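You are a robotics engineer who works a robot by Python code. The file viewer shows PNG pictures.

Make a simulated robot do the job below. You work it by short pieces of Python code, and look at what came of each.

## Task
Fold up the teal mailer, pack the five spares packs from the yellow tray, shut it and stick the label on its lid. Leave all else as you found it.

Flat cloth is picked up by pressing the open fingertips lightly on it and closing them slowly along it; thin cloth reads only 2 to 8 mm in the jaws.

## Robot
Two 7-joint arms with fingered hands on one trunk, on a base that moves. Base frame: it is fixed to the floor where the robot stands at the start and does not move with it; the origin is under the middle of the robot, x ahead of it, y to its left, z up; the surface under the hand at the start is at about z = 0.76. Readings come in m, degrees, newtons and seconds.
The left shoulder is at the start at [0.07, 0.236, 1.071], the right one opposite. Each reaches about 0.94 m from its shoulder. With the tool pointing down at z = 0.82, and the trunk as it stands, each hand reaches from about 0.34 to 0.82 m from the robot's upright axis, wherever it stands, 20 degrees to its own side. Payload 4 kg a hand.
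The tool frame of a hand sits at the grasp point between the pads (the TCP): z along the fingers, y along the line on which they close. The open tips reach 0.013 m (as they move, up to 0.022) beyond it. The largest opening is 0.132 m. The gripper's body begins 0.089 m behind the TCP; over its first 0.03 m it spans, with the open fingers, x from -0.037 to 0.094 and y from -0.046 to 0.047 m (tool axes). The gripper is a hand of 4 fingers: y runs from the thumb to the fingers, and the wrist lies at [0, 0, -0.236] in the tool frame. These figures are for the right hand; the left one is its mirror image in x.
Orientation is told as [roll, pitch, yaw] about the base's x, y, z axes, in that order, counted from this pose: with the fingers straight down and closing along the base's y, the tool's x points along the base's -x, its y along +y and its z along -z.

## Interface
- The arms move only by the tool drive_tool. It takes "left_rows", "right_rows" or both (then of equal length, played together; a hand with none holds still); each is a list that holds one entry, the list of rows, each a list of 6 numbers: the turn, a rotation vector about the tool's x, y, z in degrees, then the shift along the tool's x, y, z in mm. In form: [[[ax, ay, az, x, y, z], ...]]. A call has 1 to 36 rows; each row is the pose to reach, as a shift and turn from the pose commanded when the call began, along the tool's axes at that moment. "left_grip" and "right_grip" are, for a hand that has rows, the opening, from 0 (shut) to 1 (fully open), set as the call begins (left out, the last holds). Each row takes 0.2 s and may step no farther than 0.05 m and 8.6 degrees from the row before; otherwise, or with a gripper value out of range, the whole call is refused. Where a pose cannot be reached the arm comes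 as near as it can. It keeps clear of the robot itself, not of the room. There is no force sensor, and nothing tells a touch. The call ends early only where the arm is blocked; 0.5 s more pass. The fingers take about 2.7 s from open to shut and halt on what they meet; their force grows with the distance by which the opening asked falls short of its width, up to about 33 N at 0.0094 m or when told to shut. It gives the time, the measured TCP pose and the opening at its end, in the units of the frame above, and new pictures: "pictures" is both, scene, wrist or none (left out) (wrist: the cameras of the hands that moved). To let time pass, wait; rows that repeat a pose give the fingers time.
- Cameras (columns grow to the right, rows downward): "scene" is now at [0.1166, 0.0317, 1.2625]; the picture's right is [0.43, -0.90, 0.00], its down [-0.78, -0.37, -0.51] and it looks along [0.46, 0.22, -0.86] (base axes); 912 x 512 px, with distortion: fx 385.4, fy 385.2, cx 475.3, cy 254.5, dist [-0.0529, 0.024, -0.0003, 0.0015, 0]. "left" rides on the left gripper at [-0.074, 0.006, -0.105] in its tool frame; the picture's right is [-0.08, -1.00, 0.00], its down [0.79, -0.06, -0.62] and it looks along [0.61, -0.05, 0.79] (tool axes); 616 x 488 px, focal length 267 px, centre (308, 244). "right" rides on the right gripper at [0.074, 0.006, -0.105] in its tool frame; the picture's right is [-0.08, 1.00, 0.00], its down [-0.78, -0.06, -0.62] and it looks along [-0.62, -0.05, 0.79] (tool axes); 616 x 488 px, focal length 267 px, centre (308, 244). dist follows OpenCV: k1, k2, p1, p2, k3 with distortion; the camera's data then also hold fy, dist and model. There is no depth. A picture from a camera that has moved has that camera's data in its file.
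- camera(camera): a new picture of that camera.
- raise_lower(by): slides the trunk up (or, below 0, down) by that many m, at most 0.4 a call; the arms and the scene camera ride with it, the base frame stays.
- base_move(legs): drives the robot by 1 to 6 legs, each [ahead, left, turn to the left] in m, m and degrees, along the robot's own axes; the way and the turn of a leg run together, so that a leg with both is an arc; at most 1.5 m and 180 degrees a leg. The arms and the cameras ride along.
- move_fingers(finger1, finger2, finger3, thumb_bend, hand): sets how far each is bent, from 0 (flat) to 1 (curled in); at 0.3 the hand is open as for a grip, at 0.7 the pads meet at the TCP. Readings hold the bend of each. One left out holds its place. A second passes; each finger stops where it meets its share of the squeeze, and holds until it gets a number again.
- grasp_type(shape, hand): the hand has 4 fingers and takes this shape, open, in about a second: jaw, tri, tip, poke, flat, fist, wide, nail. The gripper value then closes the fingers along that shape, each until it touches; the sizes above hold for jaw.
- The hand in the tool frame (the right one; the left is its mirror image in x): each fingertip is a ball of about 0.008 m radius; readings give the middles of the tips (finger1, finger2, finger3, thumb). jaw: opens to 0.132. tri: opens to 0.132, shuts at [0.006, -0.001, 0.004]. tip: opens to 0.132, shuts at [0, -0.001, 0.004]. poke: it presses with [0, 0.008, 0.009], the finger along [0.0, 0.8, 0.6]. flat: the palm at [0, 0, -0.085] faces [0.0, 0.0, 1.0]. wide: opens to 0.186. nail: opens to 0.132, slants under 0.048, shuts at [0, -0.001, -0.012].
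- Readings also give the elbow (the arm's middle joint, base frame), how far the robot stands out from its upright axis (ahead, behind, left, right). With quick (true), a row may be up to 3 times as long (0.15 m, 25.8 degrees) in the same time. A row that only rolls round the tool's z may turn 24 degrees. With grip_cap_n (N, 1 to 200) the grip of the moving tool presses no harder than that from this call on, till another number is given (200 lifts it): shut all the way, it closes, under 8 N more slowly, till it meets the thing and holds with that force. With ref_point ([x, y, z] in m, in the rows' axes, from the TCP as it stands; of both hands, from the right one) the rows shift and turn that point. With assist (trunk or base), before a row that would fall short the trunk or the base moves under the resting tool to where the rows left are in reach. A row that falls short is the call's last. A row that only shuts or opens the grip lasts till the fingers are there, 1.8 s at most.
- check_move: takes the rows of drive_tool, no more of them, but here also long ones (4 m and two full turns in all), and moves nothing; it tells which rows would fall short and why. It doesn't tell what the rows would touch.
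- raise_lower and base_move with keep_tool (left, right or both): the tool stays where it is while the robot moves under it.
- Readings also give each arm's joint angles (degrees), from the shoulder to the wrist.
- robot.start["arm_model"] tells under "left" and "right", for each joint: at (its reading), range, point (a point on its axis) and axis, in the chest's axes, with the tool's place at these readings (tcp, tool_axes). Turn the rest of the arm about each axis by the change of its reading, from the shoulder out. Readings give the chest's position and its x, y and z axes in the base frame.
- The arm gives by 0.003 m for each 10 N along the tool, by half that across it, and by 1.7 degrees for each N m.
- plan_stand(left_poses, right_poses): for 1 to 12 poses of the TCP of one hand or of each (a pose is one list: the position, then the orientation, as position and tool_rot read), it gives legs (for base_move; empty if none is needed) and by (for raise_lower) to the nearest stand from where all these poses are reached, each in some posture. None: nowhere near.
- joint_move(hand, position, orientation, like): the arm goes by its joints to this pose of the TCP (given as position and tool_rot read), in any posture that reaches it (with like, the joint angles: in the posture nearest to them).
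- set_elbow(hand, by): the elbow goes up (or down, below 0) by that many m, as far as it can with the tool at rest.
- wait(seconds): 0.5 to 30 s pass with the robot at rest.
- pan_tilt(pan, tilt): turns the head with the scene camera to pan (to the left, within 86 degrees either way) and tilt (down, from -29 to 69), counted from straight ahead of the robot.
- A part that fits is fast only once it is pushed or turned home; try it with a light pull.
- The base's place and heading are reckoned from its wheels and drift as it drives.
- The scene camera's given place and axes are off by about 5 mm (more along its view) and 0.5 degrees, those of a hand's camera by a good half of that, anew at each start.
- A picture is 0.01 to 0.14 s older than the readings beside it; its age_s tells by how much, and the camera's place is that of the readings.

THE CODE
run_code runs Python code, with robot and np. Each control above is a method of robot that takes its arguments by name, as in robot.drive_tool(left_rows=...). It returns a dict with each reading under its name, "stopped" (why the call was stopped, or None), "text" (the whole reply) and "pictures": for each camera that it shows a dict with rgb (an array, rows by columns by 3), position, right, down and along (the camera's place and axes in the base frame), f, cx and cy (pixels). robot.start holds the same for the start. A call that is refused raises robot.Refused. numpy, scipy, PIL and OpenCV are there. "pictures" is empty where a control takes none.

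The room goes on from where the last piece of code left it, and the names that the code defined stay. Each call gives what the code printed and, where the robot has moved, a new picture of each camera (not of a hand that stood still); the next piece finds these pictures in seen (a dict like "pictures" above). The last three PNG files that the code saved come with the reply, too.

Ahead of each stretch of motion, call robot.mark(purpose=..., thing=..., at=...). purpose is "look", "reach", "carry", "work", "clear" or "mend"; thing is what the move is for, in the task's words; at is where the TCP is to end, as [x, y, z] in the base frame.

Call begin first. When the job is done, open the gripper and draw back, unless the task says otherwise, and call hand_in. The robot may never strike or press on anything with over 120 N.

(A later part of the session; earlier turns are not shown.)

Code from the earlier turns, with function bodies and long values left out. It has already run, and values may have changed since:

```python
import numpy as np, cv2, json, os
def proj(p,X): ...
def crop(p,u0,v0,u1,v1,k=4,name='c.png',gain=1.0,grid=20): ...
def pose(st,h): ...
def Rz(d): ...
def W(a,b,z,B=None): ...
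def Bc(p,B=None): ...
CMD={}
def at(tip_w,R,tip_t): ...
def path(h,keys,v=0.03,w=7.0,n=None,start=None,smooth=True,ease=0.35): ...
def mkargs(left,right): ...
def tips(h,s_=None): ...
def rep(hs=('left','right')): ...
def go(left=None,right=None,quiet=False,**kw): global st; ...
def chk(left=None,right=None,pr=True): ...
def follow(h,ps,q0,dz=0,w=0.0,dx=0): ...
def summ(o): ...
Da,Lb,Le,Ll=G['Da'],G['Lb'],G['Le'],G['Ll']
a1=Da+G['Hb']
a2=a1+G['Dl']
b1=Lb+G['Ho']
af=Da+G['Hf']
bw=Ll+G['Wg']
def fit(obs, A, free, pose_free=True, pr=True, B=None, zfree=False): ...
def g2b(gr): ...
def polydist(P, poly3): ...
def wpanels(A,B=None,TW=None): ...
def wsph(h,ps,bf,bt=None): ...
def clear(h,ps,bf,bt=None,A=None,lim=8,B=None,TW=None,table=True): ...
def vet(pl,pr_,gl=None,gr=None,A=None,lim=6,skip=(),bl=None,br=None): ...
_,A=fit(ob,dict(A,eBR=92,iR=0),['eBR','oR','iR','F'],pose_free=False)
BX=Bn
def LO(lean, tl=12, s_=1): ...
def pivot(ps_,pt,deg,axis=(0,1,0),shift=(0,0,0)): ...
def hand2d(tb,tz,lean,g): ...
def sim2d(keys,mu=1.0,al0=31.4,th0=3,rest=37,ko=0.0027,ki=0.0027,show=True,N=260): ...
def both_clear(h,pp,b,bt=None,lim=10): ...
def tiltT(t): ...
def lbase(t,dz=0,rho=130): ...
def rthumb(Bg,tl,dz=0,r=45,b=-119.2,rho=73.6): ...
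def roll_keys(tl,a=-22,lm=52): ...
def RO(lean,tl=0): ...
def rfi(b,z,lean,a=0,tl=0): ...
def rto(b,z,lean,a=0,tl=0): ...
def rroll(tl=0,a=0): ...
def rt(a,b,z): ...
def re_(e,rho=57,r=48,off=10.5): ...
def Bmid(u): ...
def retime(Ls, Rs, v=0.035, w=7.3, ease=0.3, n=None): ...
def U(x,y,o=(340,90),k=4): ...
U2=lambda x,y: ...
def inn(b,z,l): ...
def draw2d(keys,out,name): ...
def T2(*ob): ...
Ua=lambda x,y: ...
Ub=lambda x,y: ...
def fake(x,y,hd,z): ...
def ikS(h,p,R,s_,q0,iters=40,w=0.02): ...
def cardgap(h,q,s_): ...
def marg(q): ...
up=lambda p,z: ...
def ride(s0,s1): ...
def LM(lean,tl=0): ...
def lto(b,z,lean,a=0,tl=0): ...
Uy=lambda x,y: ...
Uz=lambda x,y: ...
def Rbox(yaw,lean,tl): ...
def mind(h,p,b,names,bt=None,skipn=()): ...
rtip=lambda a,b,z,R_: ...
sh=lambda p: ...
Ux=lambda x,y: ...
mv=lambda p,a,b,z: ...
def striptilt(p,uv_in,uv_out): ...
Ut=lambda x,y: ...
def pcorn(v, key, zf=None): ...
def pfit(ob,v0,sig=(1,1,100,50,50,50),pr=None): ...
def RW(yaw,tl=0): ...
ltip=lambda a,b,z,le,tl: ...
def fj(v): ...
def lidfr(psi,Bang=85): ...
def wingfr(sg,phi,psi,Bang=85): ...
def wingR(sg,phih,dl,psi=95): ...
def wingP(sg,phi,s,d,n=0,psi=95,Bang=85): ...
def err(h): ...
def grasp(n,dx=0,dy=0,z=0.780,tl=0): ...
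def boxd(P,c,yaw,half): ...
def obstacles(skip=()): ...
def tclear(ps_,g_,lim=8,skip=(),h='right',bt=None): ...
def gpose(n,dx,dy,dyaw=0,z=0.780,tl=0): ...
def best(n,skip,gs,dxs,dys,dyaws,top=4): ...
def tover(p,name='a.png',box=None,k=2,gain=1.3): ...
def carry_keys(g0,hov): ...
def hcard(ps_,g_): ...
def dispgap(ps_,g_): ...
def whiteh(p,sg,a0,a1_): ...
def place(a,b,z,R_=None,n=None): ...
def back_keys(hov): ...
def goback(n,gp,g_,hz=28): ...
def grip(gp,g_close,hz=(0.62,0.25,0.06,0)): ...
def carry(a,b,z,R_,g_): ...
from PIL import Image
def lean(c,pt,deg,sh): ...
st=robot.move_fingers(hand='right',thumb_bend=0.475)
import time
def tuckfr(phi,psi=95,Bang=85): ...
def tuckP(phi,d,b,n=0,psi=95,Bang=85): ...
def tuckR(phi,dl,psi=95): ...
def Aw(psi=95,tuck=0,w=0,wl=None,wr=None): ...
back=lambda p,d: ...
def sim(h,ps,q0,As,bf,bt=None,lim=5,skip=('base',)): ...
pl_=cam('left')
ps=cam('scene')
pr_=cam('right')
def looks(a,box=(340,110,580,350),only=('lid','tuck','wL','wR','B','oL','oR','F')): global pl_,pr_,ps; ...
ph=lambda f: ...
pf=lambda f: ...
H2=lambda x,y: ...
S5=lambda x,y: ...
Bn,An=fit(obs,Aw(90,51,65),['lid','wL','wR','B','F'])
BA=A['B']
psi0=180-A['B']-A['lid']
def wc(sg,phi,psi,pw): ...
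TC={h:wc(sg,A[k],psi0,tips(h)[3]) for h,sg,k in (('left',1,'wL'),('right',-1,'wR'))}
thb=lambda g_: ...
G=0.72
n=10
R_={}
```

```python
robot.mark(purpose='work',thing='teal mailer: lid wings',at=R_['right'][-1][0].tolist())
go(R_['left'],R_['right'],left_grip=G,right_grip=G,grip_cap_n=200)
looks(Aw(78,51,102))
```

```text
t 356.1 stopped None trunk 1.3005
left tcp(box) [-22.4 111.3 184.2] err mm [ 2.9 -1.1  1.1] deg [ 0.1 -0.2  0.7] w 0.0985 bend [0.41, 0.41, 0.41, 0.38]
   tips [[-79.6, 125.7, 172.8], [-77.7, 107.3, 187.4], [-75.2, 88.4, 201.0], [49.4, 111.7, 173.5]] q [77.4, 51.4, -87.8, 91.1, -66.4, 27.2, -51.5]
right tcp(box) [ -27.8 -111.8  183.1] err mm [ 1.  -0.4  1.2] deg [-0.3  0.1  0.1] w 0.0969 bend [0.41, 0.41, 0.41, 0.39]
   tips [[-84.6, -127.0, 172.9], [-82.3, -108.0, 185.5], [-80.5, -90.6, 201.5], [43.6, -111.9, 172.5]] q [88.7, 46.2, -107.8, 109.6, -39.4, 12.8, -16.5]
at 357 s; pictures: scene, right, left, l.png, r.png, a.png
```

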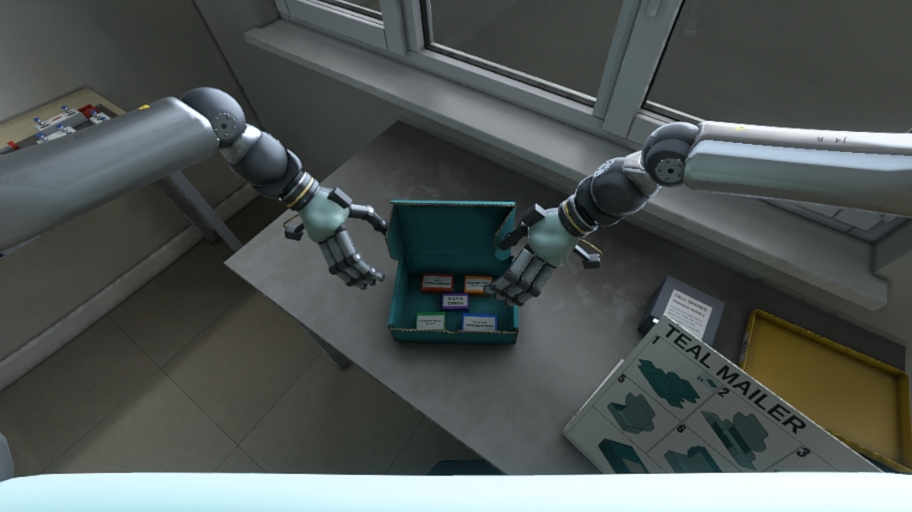

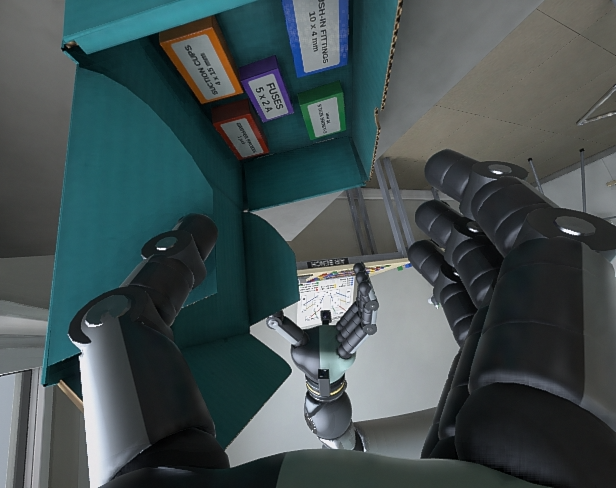

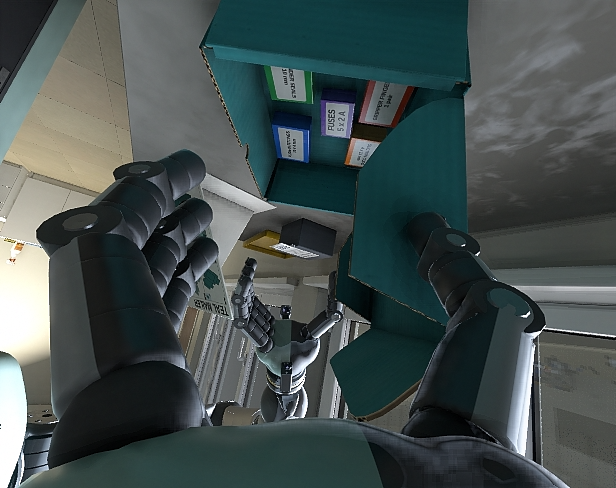

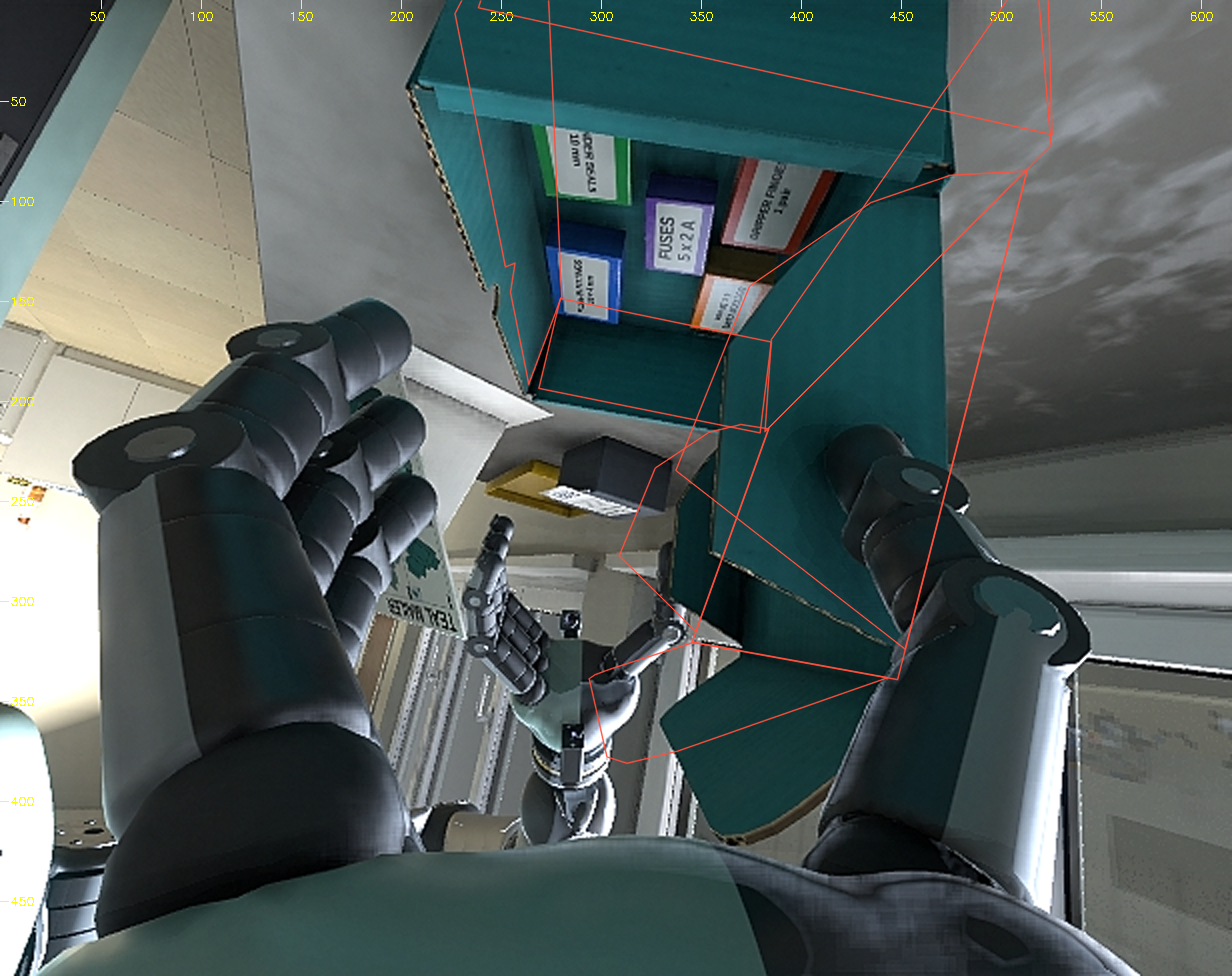

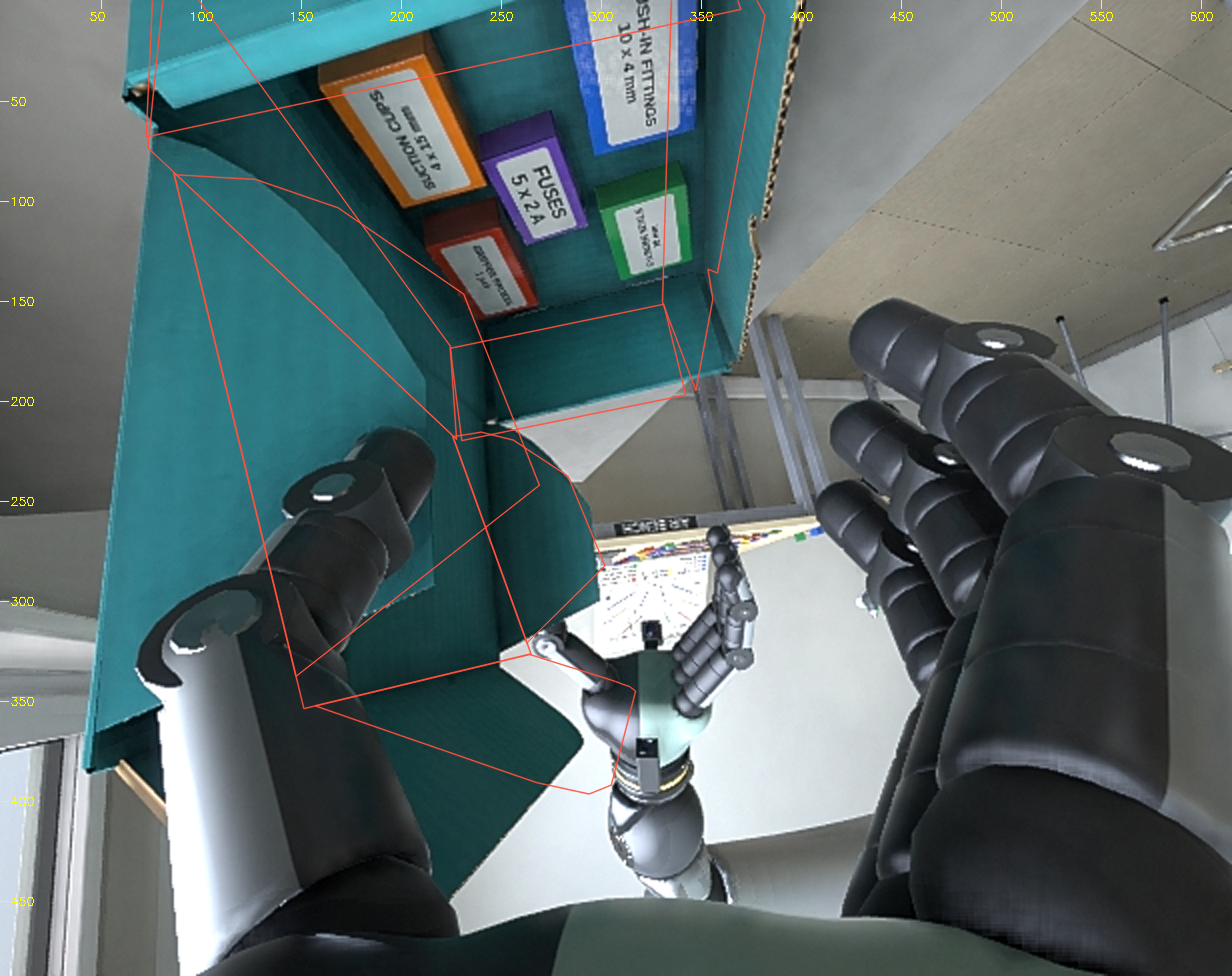

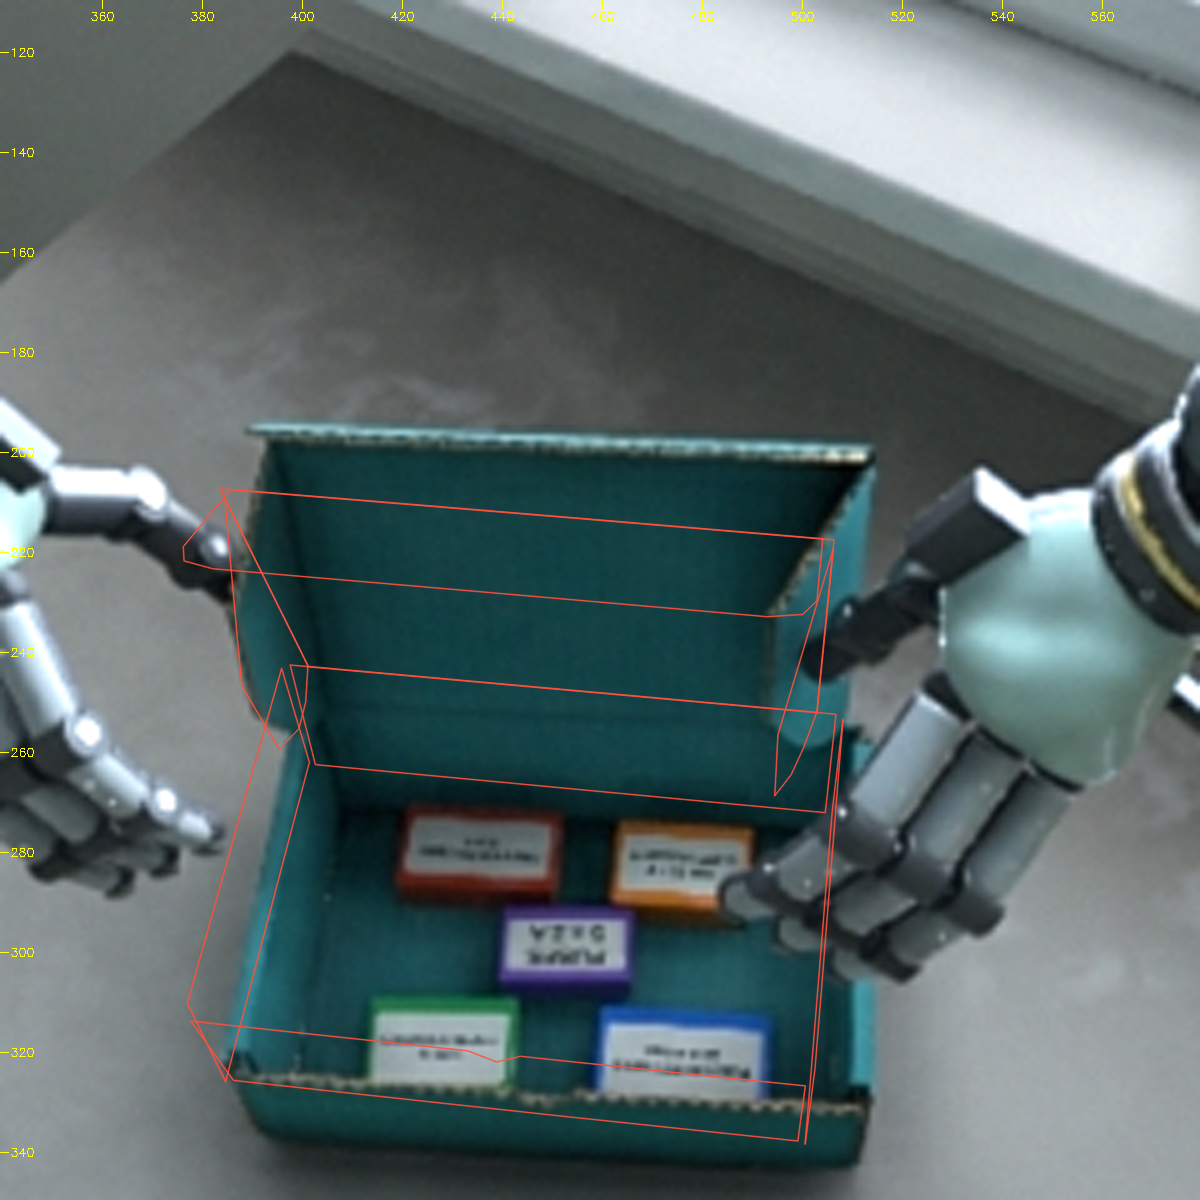

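```python
obs=[(pl_,'wL',(a1+124,bw,-1.5),H2(711,552)),(pl_,'oL',(Da+1,b1,0),H2(951,160)),(pl_,'oL',(-Da-1,b1,0),H2(418,76)),(pl_,'F',(-af,Le,0),H2(409,88)),(pl_,'F',(-af,-Le,0),H2(532,398)),(pl_,'lid',(a2,-Ll,0),H2(742,648)),
     (pl_,'wL',((a1+10,Ll,-3),(a1+100,Ll,-3)),H2(941,230)),(pl_,'wL',((a1+10,Ll,-3),(a1+100,Ll,-3)),H2(946,420)),
     (pr_,'wR',(a1+124,-bw,-1.5),H2(433,585)),(pr_,'lid',(a2,-Ll,-1.5),H2(86,771)),(pr_,'oR',(Da+1,-b1,0),H2(124,80)),(pr_,'B',(a1,Le,0),H2(490,423)),(pr_,'F',(-af,Le,0),H2(735,368)),(pr_,'lid',(a2,Ll,0),H2(499,664)),
     (pr_,'wR',((a1+10,-Ll,-3),(a1+100,-Ll,-3)),H2(147,180)),(pr_,'wR',((a1+10,-Ll,-3),(a1+100,-Ll,-3)),H2(110,550)),
     (ps,'F',(-af,Le,0),S5(222,1076)),(ps,'F',(-af,-Le,0),S5(872,1108)),(ps,'F',(-Da,-Le,0),S5(858,1165)),(ps,'lid',(a2,-Ll,-1.5),S5(874,446))]
Bn,An=fit(obs,Aw(92,51,wl=88,wr=110),['lid','wL','wR','B','F'])
BX.update(Bn); A.update(An); BA=A['B']; psi0=180-A['B']-A['lid']; print('psi',psi0,BX)
TC={h:wc(sg,A[k],psi0,tips(h)[3]) for h,sg,k in (('left',1,'wL'),('right',-1,'wR'))}; print(TC); rep()
looks(A)
```

```text
shift(box mm) [-14.3 -18.1] dth 3.75 dz 0.0 {'lid': 0.0, 'wL': 79.6, 'wR': 127.5, 'B': 86.8, 'F': 85.3} res [-0.2 -5.1 -4.8 -1.4  1.3  0.4 -0.2 -2.1 -3.5 -0.9 -1.7  3.8  0.9  0.4 -0.2 -0.3 -0.9 -0.6  0.1  2.2 -4.7  1.4 -3.2  0.2 -2.6  1.3 -0.4  0.4  3.4 -0.2 -1.
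 -1.  -1.  -0.7 -0.   2.9]
psi 93.22110304886762 {'c': array([0.4631, 0.0188]), 'th': np.float64(31.853116948308962), 'z': np.float64(0.7630000113404913)}
{'left': array([ 99.8896,  19.048 , -13.2134]), 'right': array([ 97.6677,  36.017 , -13.1669])}
t 356.1 stopped None trunk 1.3005
left tcp(box) [  0.3 129.6 184.2] err mm [ 2.8 -1.3  1.1] deg [ 0.1 -0.2  0.7] w 0.0985 bend [0.41, 0.41, 0.41, 0.38]
   tips [[-55.8, 147.8, 172.8], [-55.0, 129.3, 187.4], [-53.8, 110.3, 201.0], [72.0, 125.4, 173.5]] q [77.4, 51.4, -87.8, 91.1, -66.4, 27.2, -51.5]
right tcp(box) [-19.6 -92.6 183.1] err mm [ 1.  -0.5  1.2] deg [-0.2  0.1  0.1] w 0.0969 bend [0.41, 0.41, 0.41, 0.39]
   tips [[-77.2, -104.1, 172.9], [-73.7, -85.3, 185.5], [-70.8, -68.0, 201.5], [51.7, -97.4, 172.5]] q [88.7, 46.2, -107.8, 109.6, -39.4, 12.8, -16.5]
at 357 s; pictures: l.png, r.png, a.png
```

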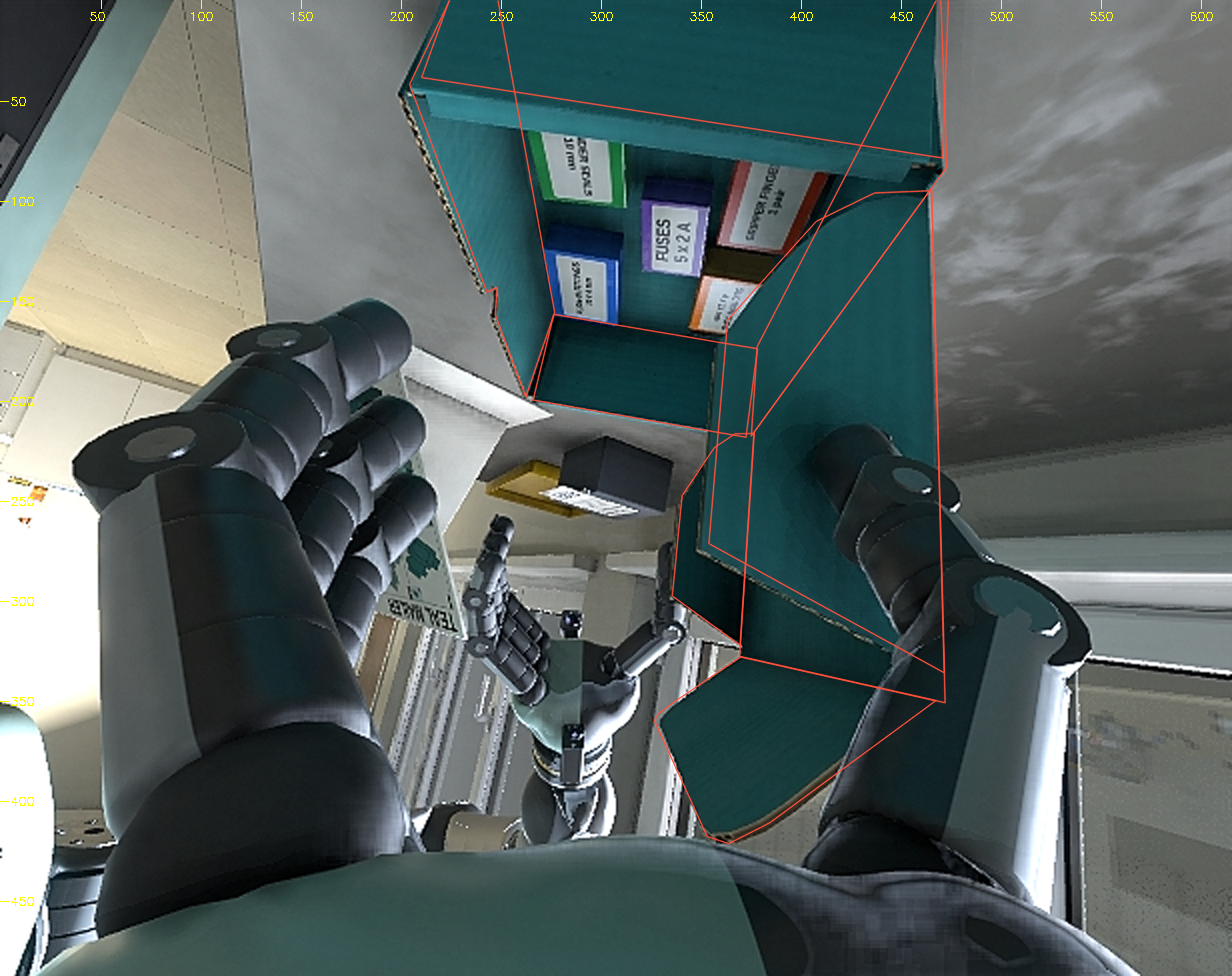

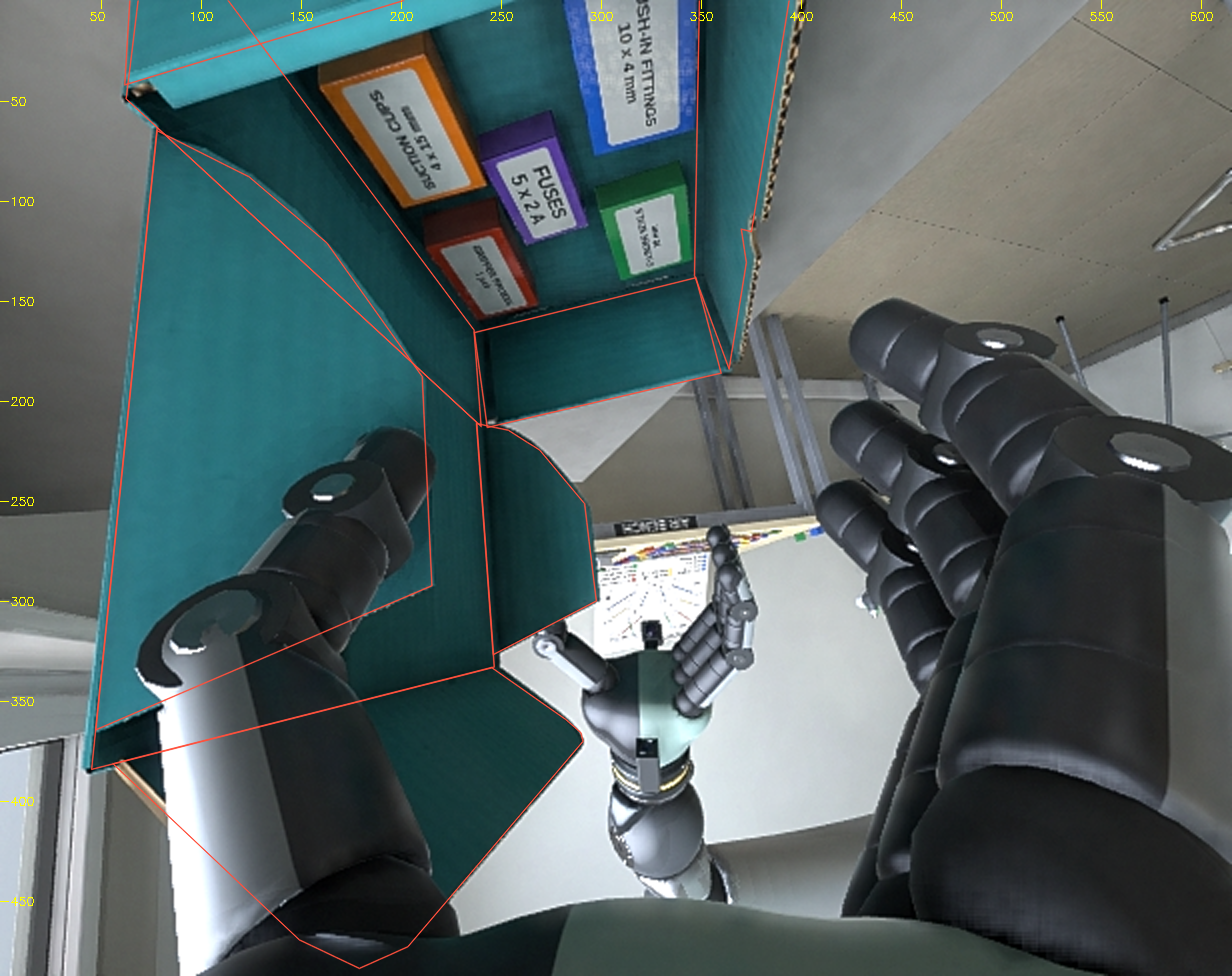

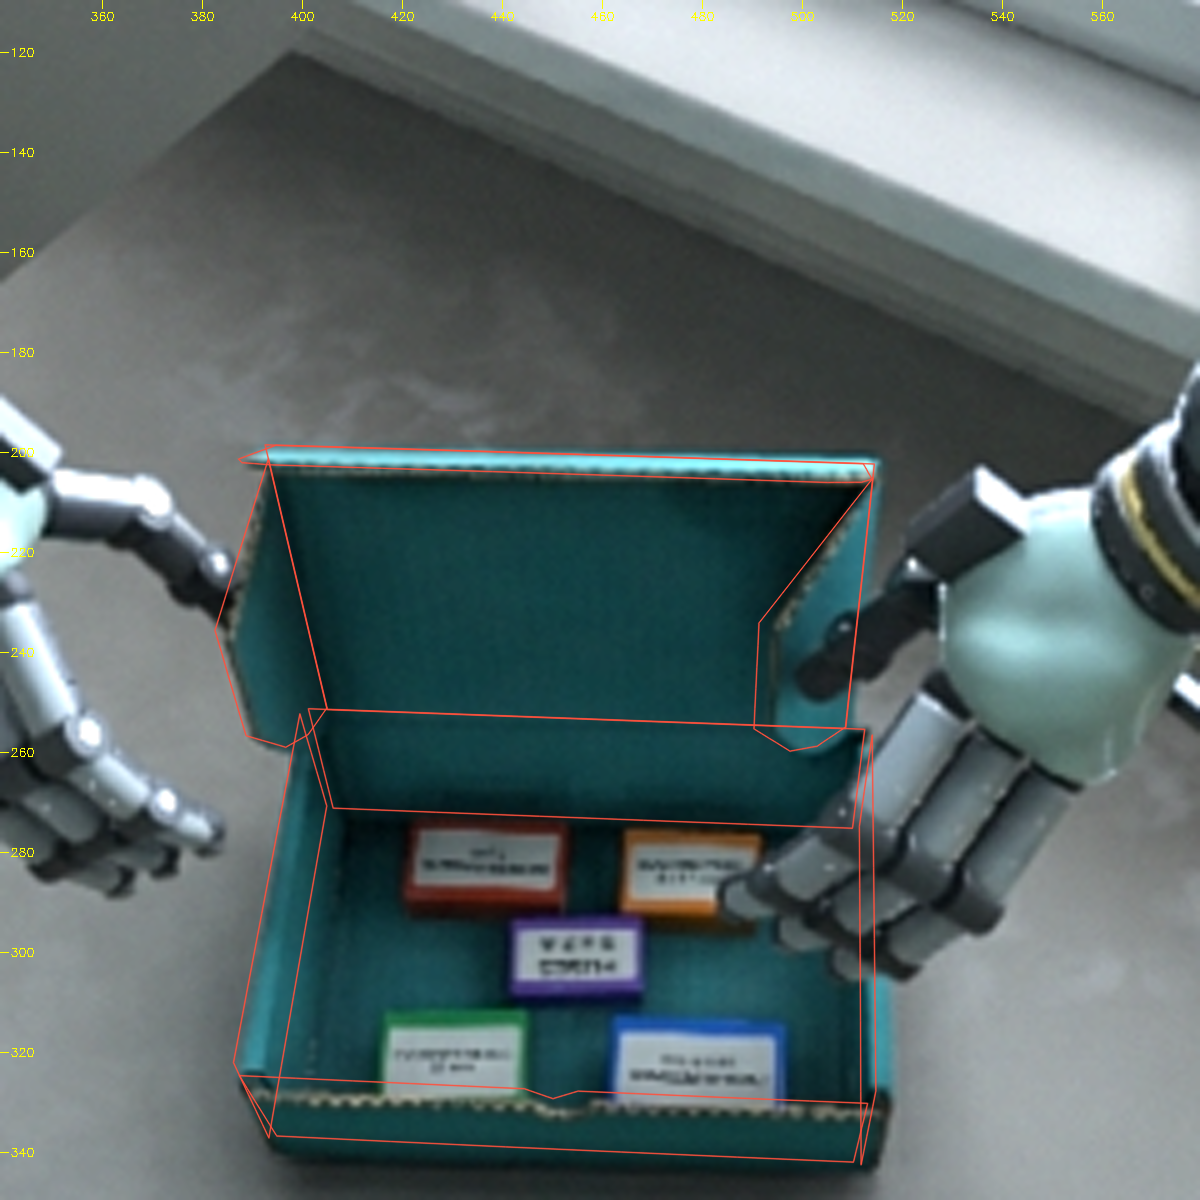

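```python
s_=robot.camera(camera='scene'); print([k for k in s_.keys()][:40])
if 'left_fingertips' in s_: st=s_
rep()
Image.fromarray(np.clip(cv2.resize(pl_['rgb'],None,fx=2,fy=2,interpolation=cv2.INTER_CUBIC)*1.5,0,255).astype(np.uint8)).save('l.png')
crop(ps,340,110,580,350,5,'a.png',gain=1.8);
```

```text
['stopped', 'text', 'taken', 'pictures']
t 356.1 stopped None trunk 1.3005
left tcp(box) [  0.3 129.6 184.2] err mm [ 2.8 -1.3  1.1] deg [ 0.1 -0.2  0.7] w 0.0985 bend [0.41, 0.41, 0.41, 0.38]
   tips [[-55.8, 147.8, 172.8], [-55.0, 129.3, 187.4], [-53.8, 110.3, 201.0], [72.0, 125.4, 173.5]] q [77.4, 51.4, -87.8, 91.1, -66.4, 27.2, -51.5]
right tcp(box) [-19.6 -92.6 183.1] err mm [ 1.  -0.5  1.2] deg [-0.2  0.1  0.1] w 0.0969 bend [0.41, 0.41, 0.41, 0.39]
   tips [[-77.2, -104.1, 172.9], [-73.7, -85.3, 185.5], [-70.8, -68.0, 201.5], [51.7, -97.4, 172.5]] q [88.7, 46.2, -107.8, 109.6, -39.4, 12.8, -16.5]
at 357 s; pictures: l.png, a.png
```

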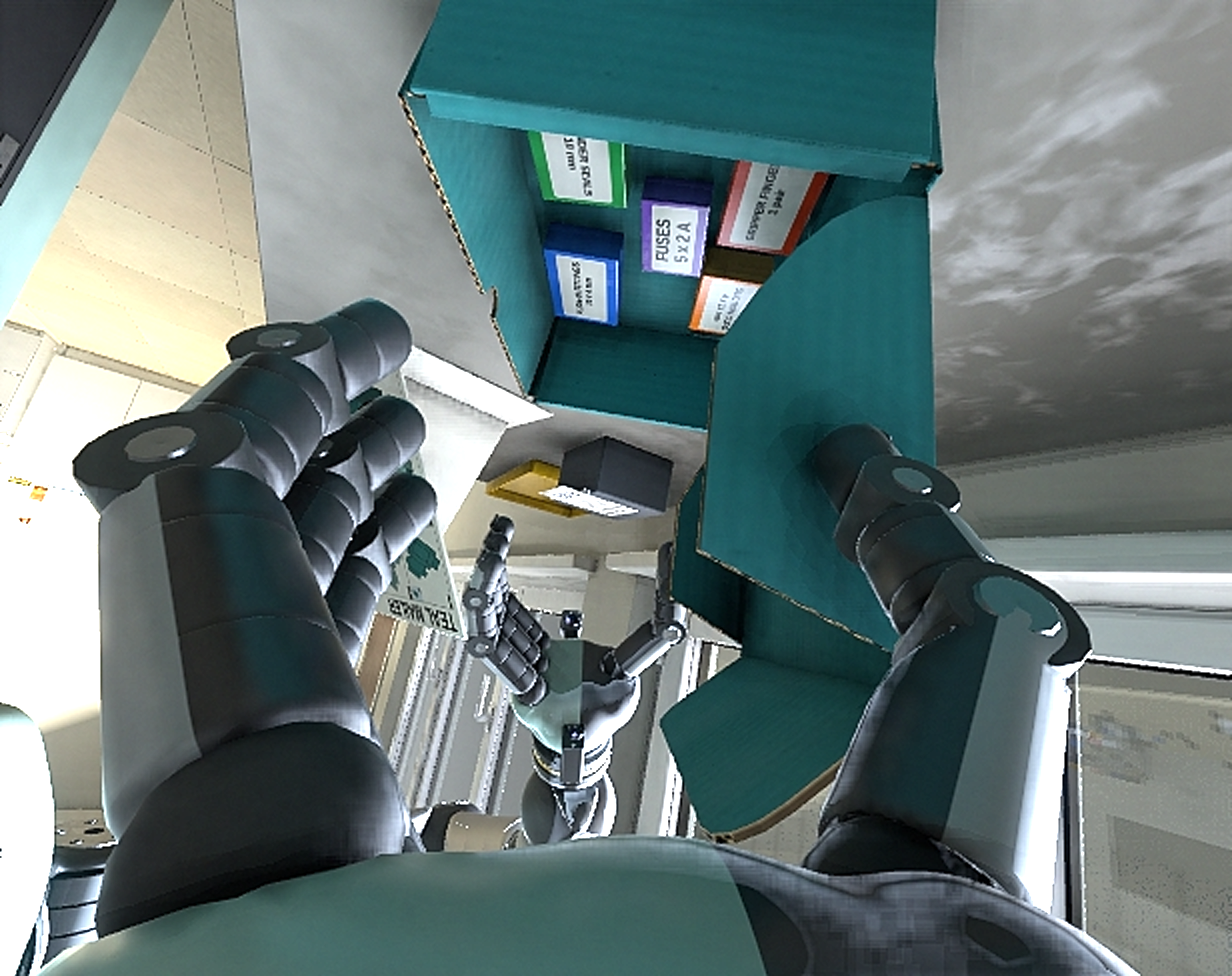

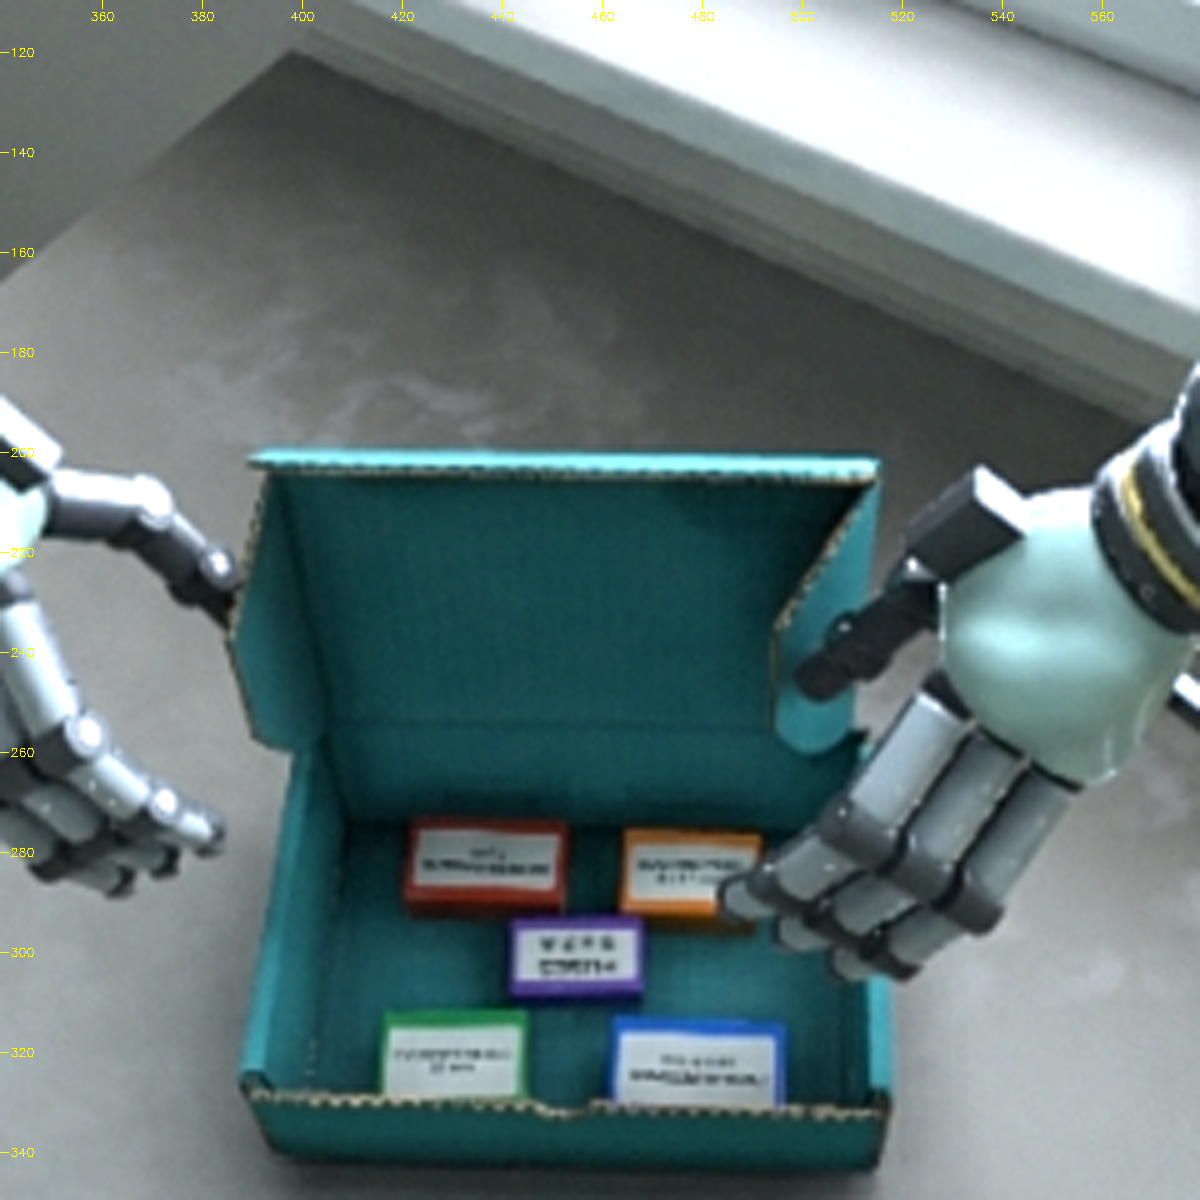

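```python
s_=robot.check_move(**mkargs([CMD['left']],[CMD['right']])); print(s_['text']); print(list(s_.keys()))
obs=[(pl_,'wL',(a1+124,bw,-1.5),H2(698,550)),(pl_,'oL',(Da+1,b1,0),H2(940,163)),(pl_,'oL',(-Da-1,b1,0),H2(409,86)),(pl_,'F',(-af,Le,0),H2(401,96)),(pl_,'F',(-af,-Le,0),H2(528,400)),(pl_,'lid',(a2,-Ll,0),H2(742,652)),
     (pl_,'wL',((a1+10,Ll,-3),(a1+100,Ll,-3)),H2(930,230)),(pl_,'wL',((a1+10,Ll,-3),(a1+100,Ll,-3)),H2(935,420)),
     (pr_,'wR',(a1+124,-bw,-1.5),H2(433,585)),(pr_,'lid',(a2,-Ll,-1.5),H2(86,771)),(pr_,'oR',(Da+1,-b1,0),H2(124,80)),(pr_,'B',(a1,Le,0),H2(490,423)),(pr_,'F',(-af,Le,0),H2(735,368)),(pr_,'lid',(a2,Ll,0),H2(499,664)),
     (pr_,'wR',((a1+10,-Ll,-3),(a1+100,-Ll,-3)),H2(147,180)),(pr_,'wR',((a1+10,-Ll,-3),(a1+100,-Ll,-3)),H2(110,550)),(pr_,'wL',(a1+124,bw,0),H2(597,600)),
     (ps,'F',(-af,Le,0),S5(245,1095)),(ps,'F',(-af,-Le,0),S5(890,1113)),(ps,'F',(-Da,-Le,0),S5(875,1170)),(ps,'lid',(a2,-Ll,-1.5),S5(880,460)),(ps,'wL',(a1+124,bw,0),S5(232,640)),(ps,'wR',(a1+124,-bw,0),S5(776,632))]
Bn,An=fit(obs,A,['lid','wL','wR','B','F'])
BX.update(Bn); A.update(An); BA=A['B']; psi0=180-A['B']-A['lid']; print('psi',psi0,BX)
```

```text
every row is in reach
left fingertips at the last pose, as now bent (base frame): [[0.337, 0.114, 0.935], [0.348, 0.099, 0.949], [0.358, 0.084, 0.963], [0.446, 0.153, 0.935]]
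right fingertips at the last pose, as now bent (base frame): [[0.452, -0.11, 0.936], [0.445, -0.093, 0.949], [0.438, -0.076, 0.964], [0.542, -0.042, 0.935]]
['stopped', 'text', 'every row is in reach', 'left fingertips at the last pose, as now bent (base frame)', 'right fingertips at the last pose, as now bent (base frame)', 'pictures']
shift(box mm) [-1.9 -1.4] dth 0.58 dz 0.0 {'lid': -0.8, 'wL': 84.0, 'wR': 123.1, 'B': 87.0, 'F': 84.9} res [-1.8 -1.8 -4.9 -2.7  2.5 -1.6  0.  -3.3 -1.8 -1.3 -1.2  2.   1.3  0.3  0.6 -0.8 -3.4 -0.3  0.1  0.5 -2.4  0.7 -0.4 -1.2 -1.4  1.  -0.   2.7  1.   0.1 -0.3
 -2.2 -3.3 -1.4 -3.3 -1.3 -1.  -0.  -0.5 -0.8 -0.6 -0.7]
psi 93.80404518972503 {'c': array([0.4623, 0.0166]), 'th': np.float64(32.43801857472148), 'z': np.float64(0.7630000159208873)}
at 357 s; pictures: scene
```

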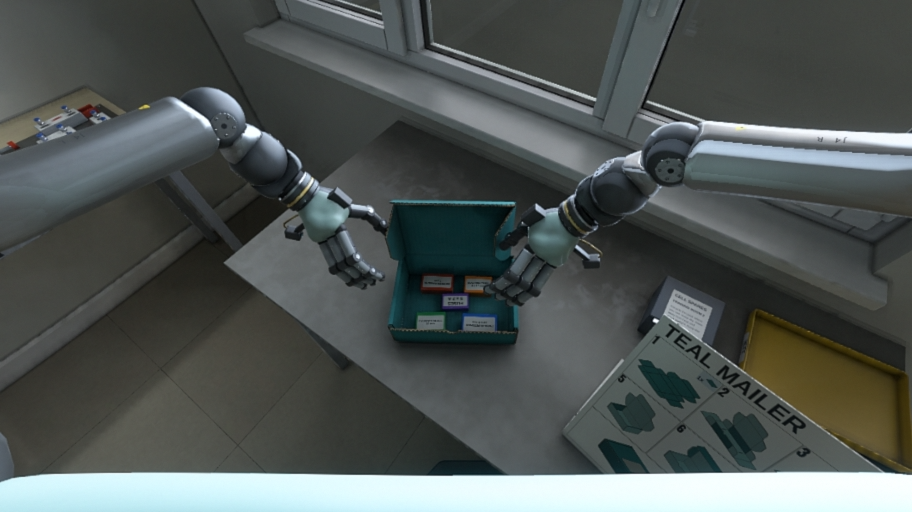

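```python
def thumbc(h): return Bc(CMD[h][0]+err(h)+pose(st,h)[1]@thb(G))
T0={h:thumbc(h) for h in ('left','right')}; print(T0,{h:wc(sg,A[k],psi0,W(*T0[h])) for h,sg,k in (('left',1,'wL'),('right',-1,'wR'))})
def arc(h,T,c,dpsi,dr,db,Rn=None):
    H=lidfr(0,BA)[0]; v=T-H; r=np.hypot(v[0],v[2]); th=np.arctan2(v[2],-v[0])-np.radians(dpsi); r-=dr
    Tn=np.array([H[0]-r*np.cos(th),T[1]+db,H[2]+r*np.sin(th)]); Rn=c[1] if Rn is None else Rn
    return (c[0]+c[1]@thb(G)+W(*Tn)-W(*T)-Rn@thb(G),Rn)
for h,sg in (('left',1),('right',-1)):
    for dp in (0,10,22,35,50,62):
        p=arc(h,T0[h],CMD[h],dp,min(6,dp*0.3),-min(8,dp*0.4) if sg>0 else 0); p=(p[0]+err(h),p[1])
        a=Aw(psi0-dp,51,wl=min(100,84+dp*0.8),wr=123)
        N,P,r_=wsph(h,p,g2b(G)); Pn=wpanels(a); out={}
        for k in ('lid','tuck','wR','wL','oR','oL','F'):
            d=(polydist(P,Pn[k])-r_)*1000; d=np.where([n=='th.2' and k[0]=='w' for n in N],999,d); i=d.argmin()
            if d[i]<14: out[k]=(N[i],round(float(d[i]),1))
        print(h,dp,np.round(Bc(p[0]+p[1]@thb(G))),out,hcard([p],G) if sg<0 else '')
```

```text
{'left': array([ 59.2749, 124.9478, 173.1481]), 'right': array([ 37.364 , -92.6605, 171.7881])} {'left': array([ 98.4915,  31.2577, -12.8056]), 'right': array([ 95.6808,  52.0293, -14.5196])}
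left 0 [ 59. 124. 173.] {'wL': ('th.1', 12.4)} 
left 10 [ 43. 120. 165.] {'wL': ('th.1', 12.1)} 
left 22 [ 27. 116. 152.] {'wL': ('th.1', 10.2)} 
left 35 [ 10. 116. 138.] {'wL': ('th.1', 9.7)} 
left 50 [ -4. 116. 117.] {'lid': ('th.1', 12.8), 'wL': ('th.1', 9.3)} 
left 62 [-11. 116.  98.] {'lid': ('th.1', 12.1), 'tuck': ('f3.2', 7.8), 'wL': ('th.1', 9.0)} 
right 0 [ 37. -93. 172.] {'wR': ('th.1', 12.0)} 119
right 10 [ 23. -93. 160.] {'wR': ('th.1', 9.6)} 109
right 22 [  8. -93. 144.] {'wR': ('th.1', 7.1)} 99
right 35 [ -6. -93. 125.] {'wR': ('th.1', 5.4)} 81
right 50 [-16. -93. 100.] {'lid': ('th.0', 11.4), 'tuck': ('f3.0', 11.3), 'wR': ('th.1', 3.8)} 63
right 62 [-20. -93.  79.] {'lid': ('th.0', 7.8), 'tuck': ('f3.1', 3.3), 'wR': ('th.1', 2.9)} 56
at 357 s; pictures: none, as the robot has not moved
```

```python
ims=[]
for h,p_,box in (('left',pl_,(340,170,520,330)),('right',pr_,(100,170,280,330))):
    im=crop(p_,*box,4,None,gain=1.9); p,Rm=pose(st,h)
    for y_,col in ((-0.057,(255,0,0)),(-0.062,(0,255,0)),(-0.067,(255,255,0)),(-0.072,(255,0,255))):
        c_=p+Rm@np.array([0,y_,0.0042]); uv=(proj(p_,c_)[0]-box[:2]+0.5)*4; rad=4*267*0.0085/((c_-np.array(p_['position']))@np.array(p_['along']))
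        cv2.circle(im,tuple(int(v) for v in uv),int(rad),col,1,cv2.LINE_AA)
    ims.append(im); print(st[h+'_fingertips'])
Image.fromarray(np.hstack(ims)).save('a.png')
```

```text
[[-0.0237, 0.0549, 0.0057], [-0.0001, 0.0552, 0.0054], [0.0233, 0.0548, 0.0062], [-0.0001, -0.0726, 0.0009]]
[[0.0231, 0.0548, 0.005], [0.0002, 0.0543, 0.0065], [-0.0234, 0.0548, 0.0045], [0.0004, -0.0722, 0.0003]]
at 357 s; pictures: a.png
```

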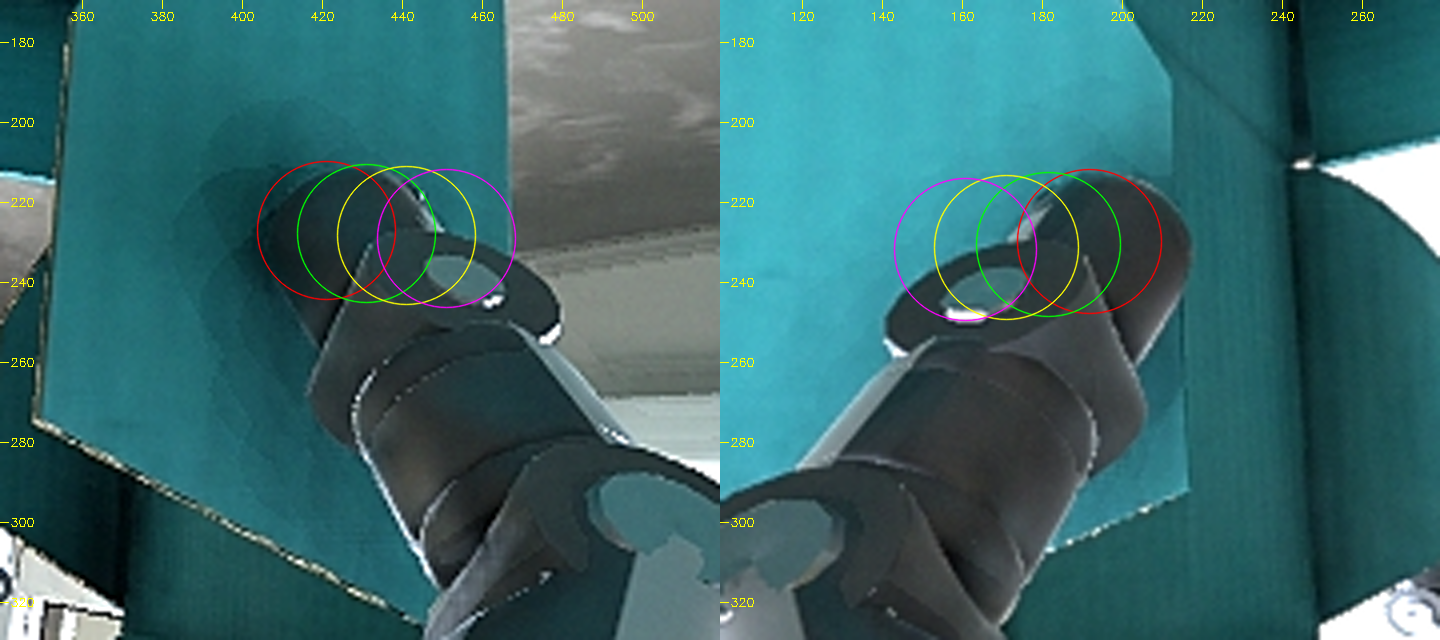

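```python
C0=dict(CMD)
K=[(1,2.2,1.0),(4,3.2,3),(8.5,4.2,5),(13.5,5,7),(18.5,5.6,8.5),(22,6,9)]
rL=[arc('left',T0['left'],C0['left'],dp,dr,-db) for dp,dr,db in K]; rR=[arc('right',T0['right'],C0['right'],dp,dr,0) for dp,dr,db in K]
chk(rL,rR)
robot.mark(purpose='work',thing='teal mailer: lid',at=rR[-1][0].tolist())
go(rL,rR); time.sleep(0.5)
looks(Aw(psi0-22,51,wl=98,wr=123))
```

```text
CHECK 6 6 every row is in reach
t 359.2 stopped None trunk 1.2982
left tcp(box) [-30.5 122.  161.3] err mm [ 1.1 -1.4 -0.9] deg [ 0.1 -0.1  0.6] w 0.0981 bend [0.41, 0.41, 0.41, 0.4]
   tips [[-86.4, 140.9, 150.0], [-85.9, 122.4, 164.6], [-84.8, 103.3, 178.2], [30.2, 115.5, 149.8]] q [73.4, 54.5, -87.2, 98.2, -63.0, 23.4, -48.8]
right tcp(box) [-47.9 -88.7 155.3] err mm [1.  1.8 1.6] deg [-0.2  0.2  0. ] w 0.0954 bend [0.41, 0.41, 0.41, 0.41]
   tips [[-105.7, -99.6, 145.2], [-102.0, -80.8, 157.8], [-98.9, -63.5, 173.8], [8.7, -90.3, 144.1]] q [86.4, 47.1, -110.6, 112.8, -36.1, 8.7, -17.4]
at 359 s; pictures: scene, right, left, l.png, r.png, a.png
```

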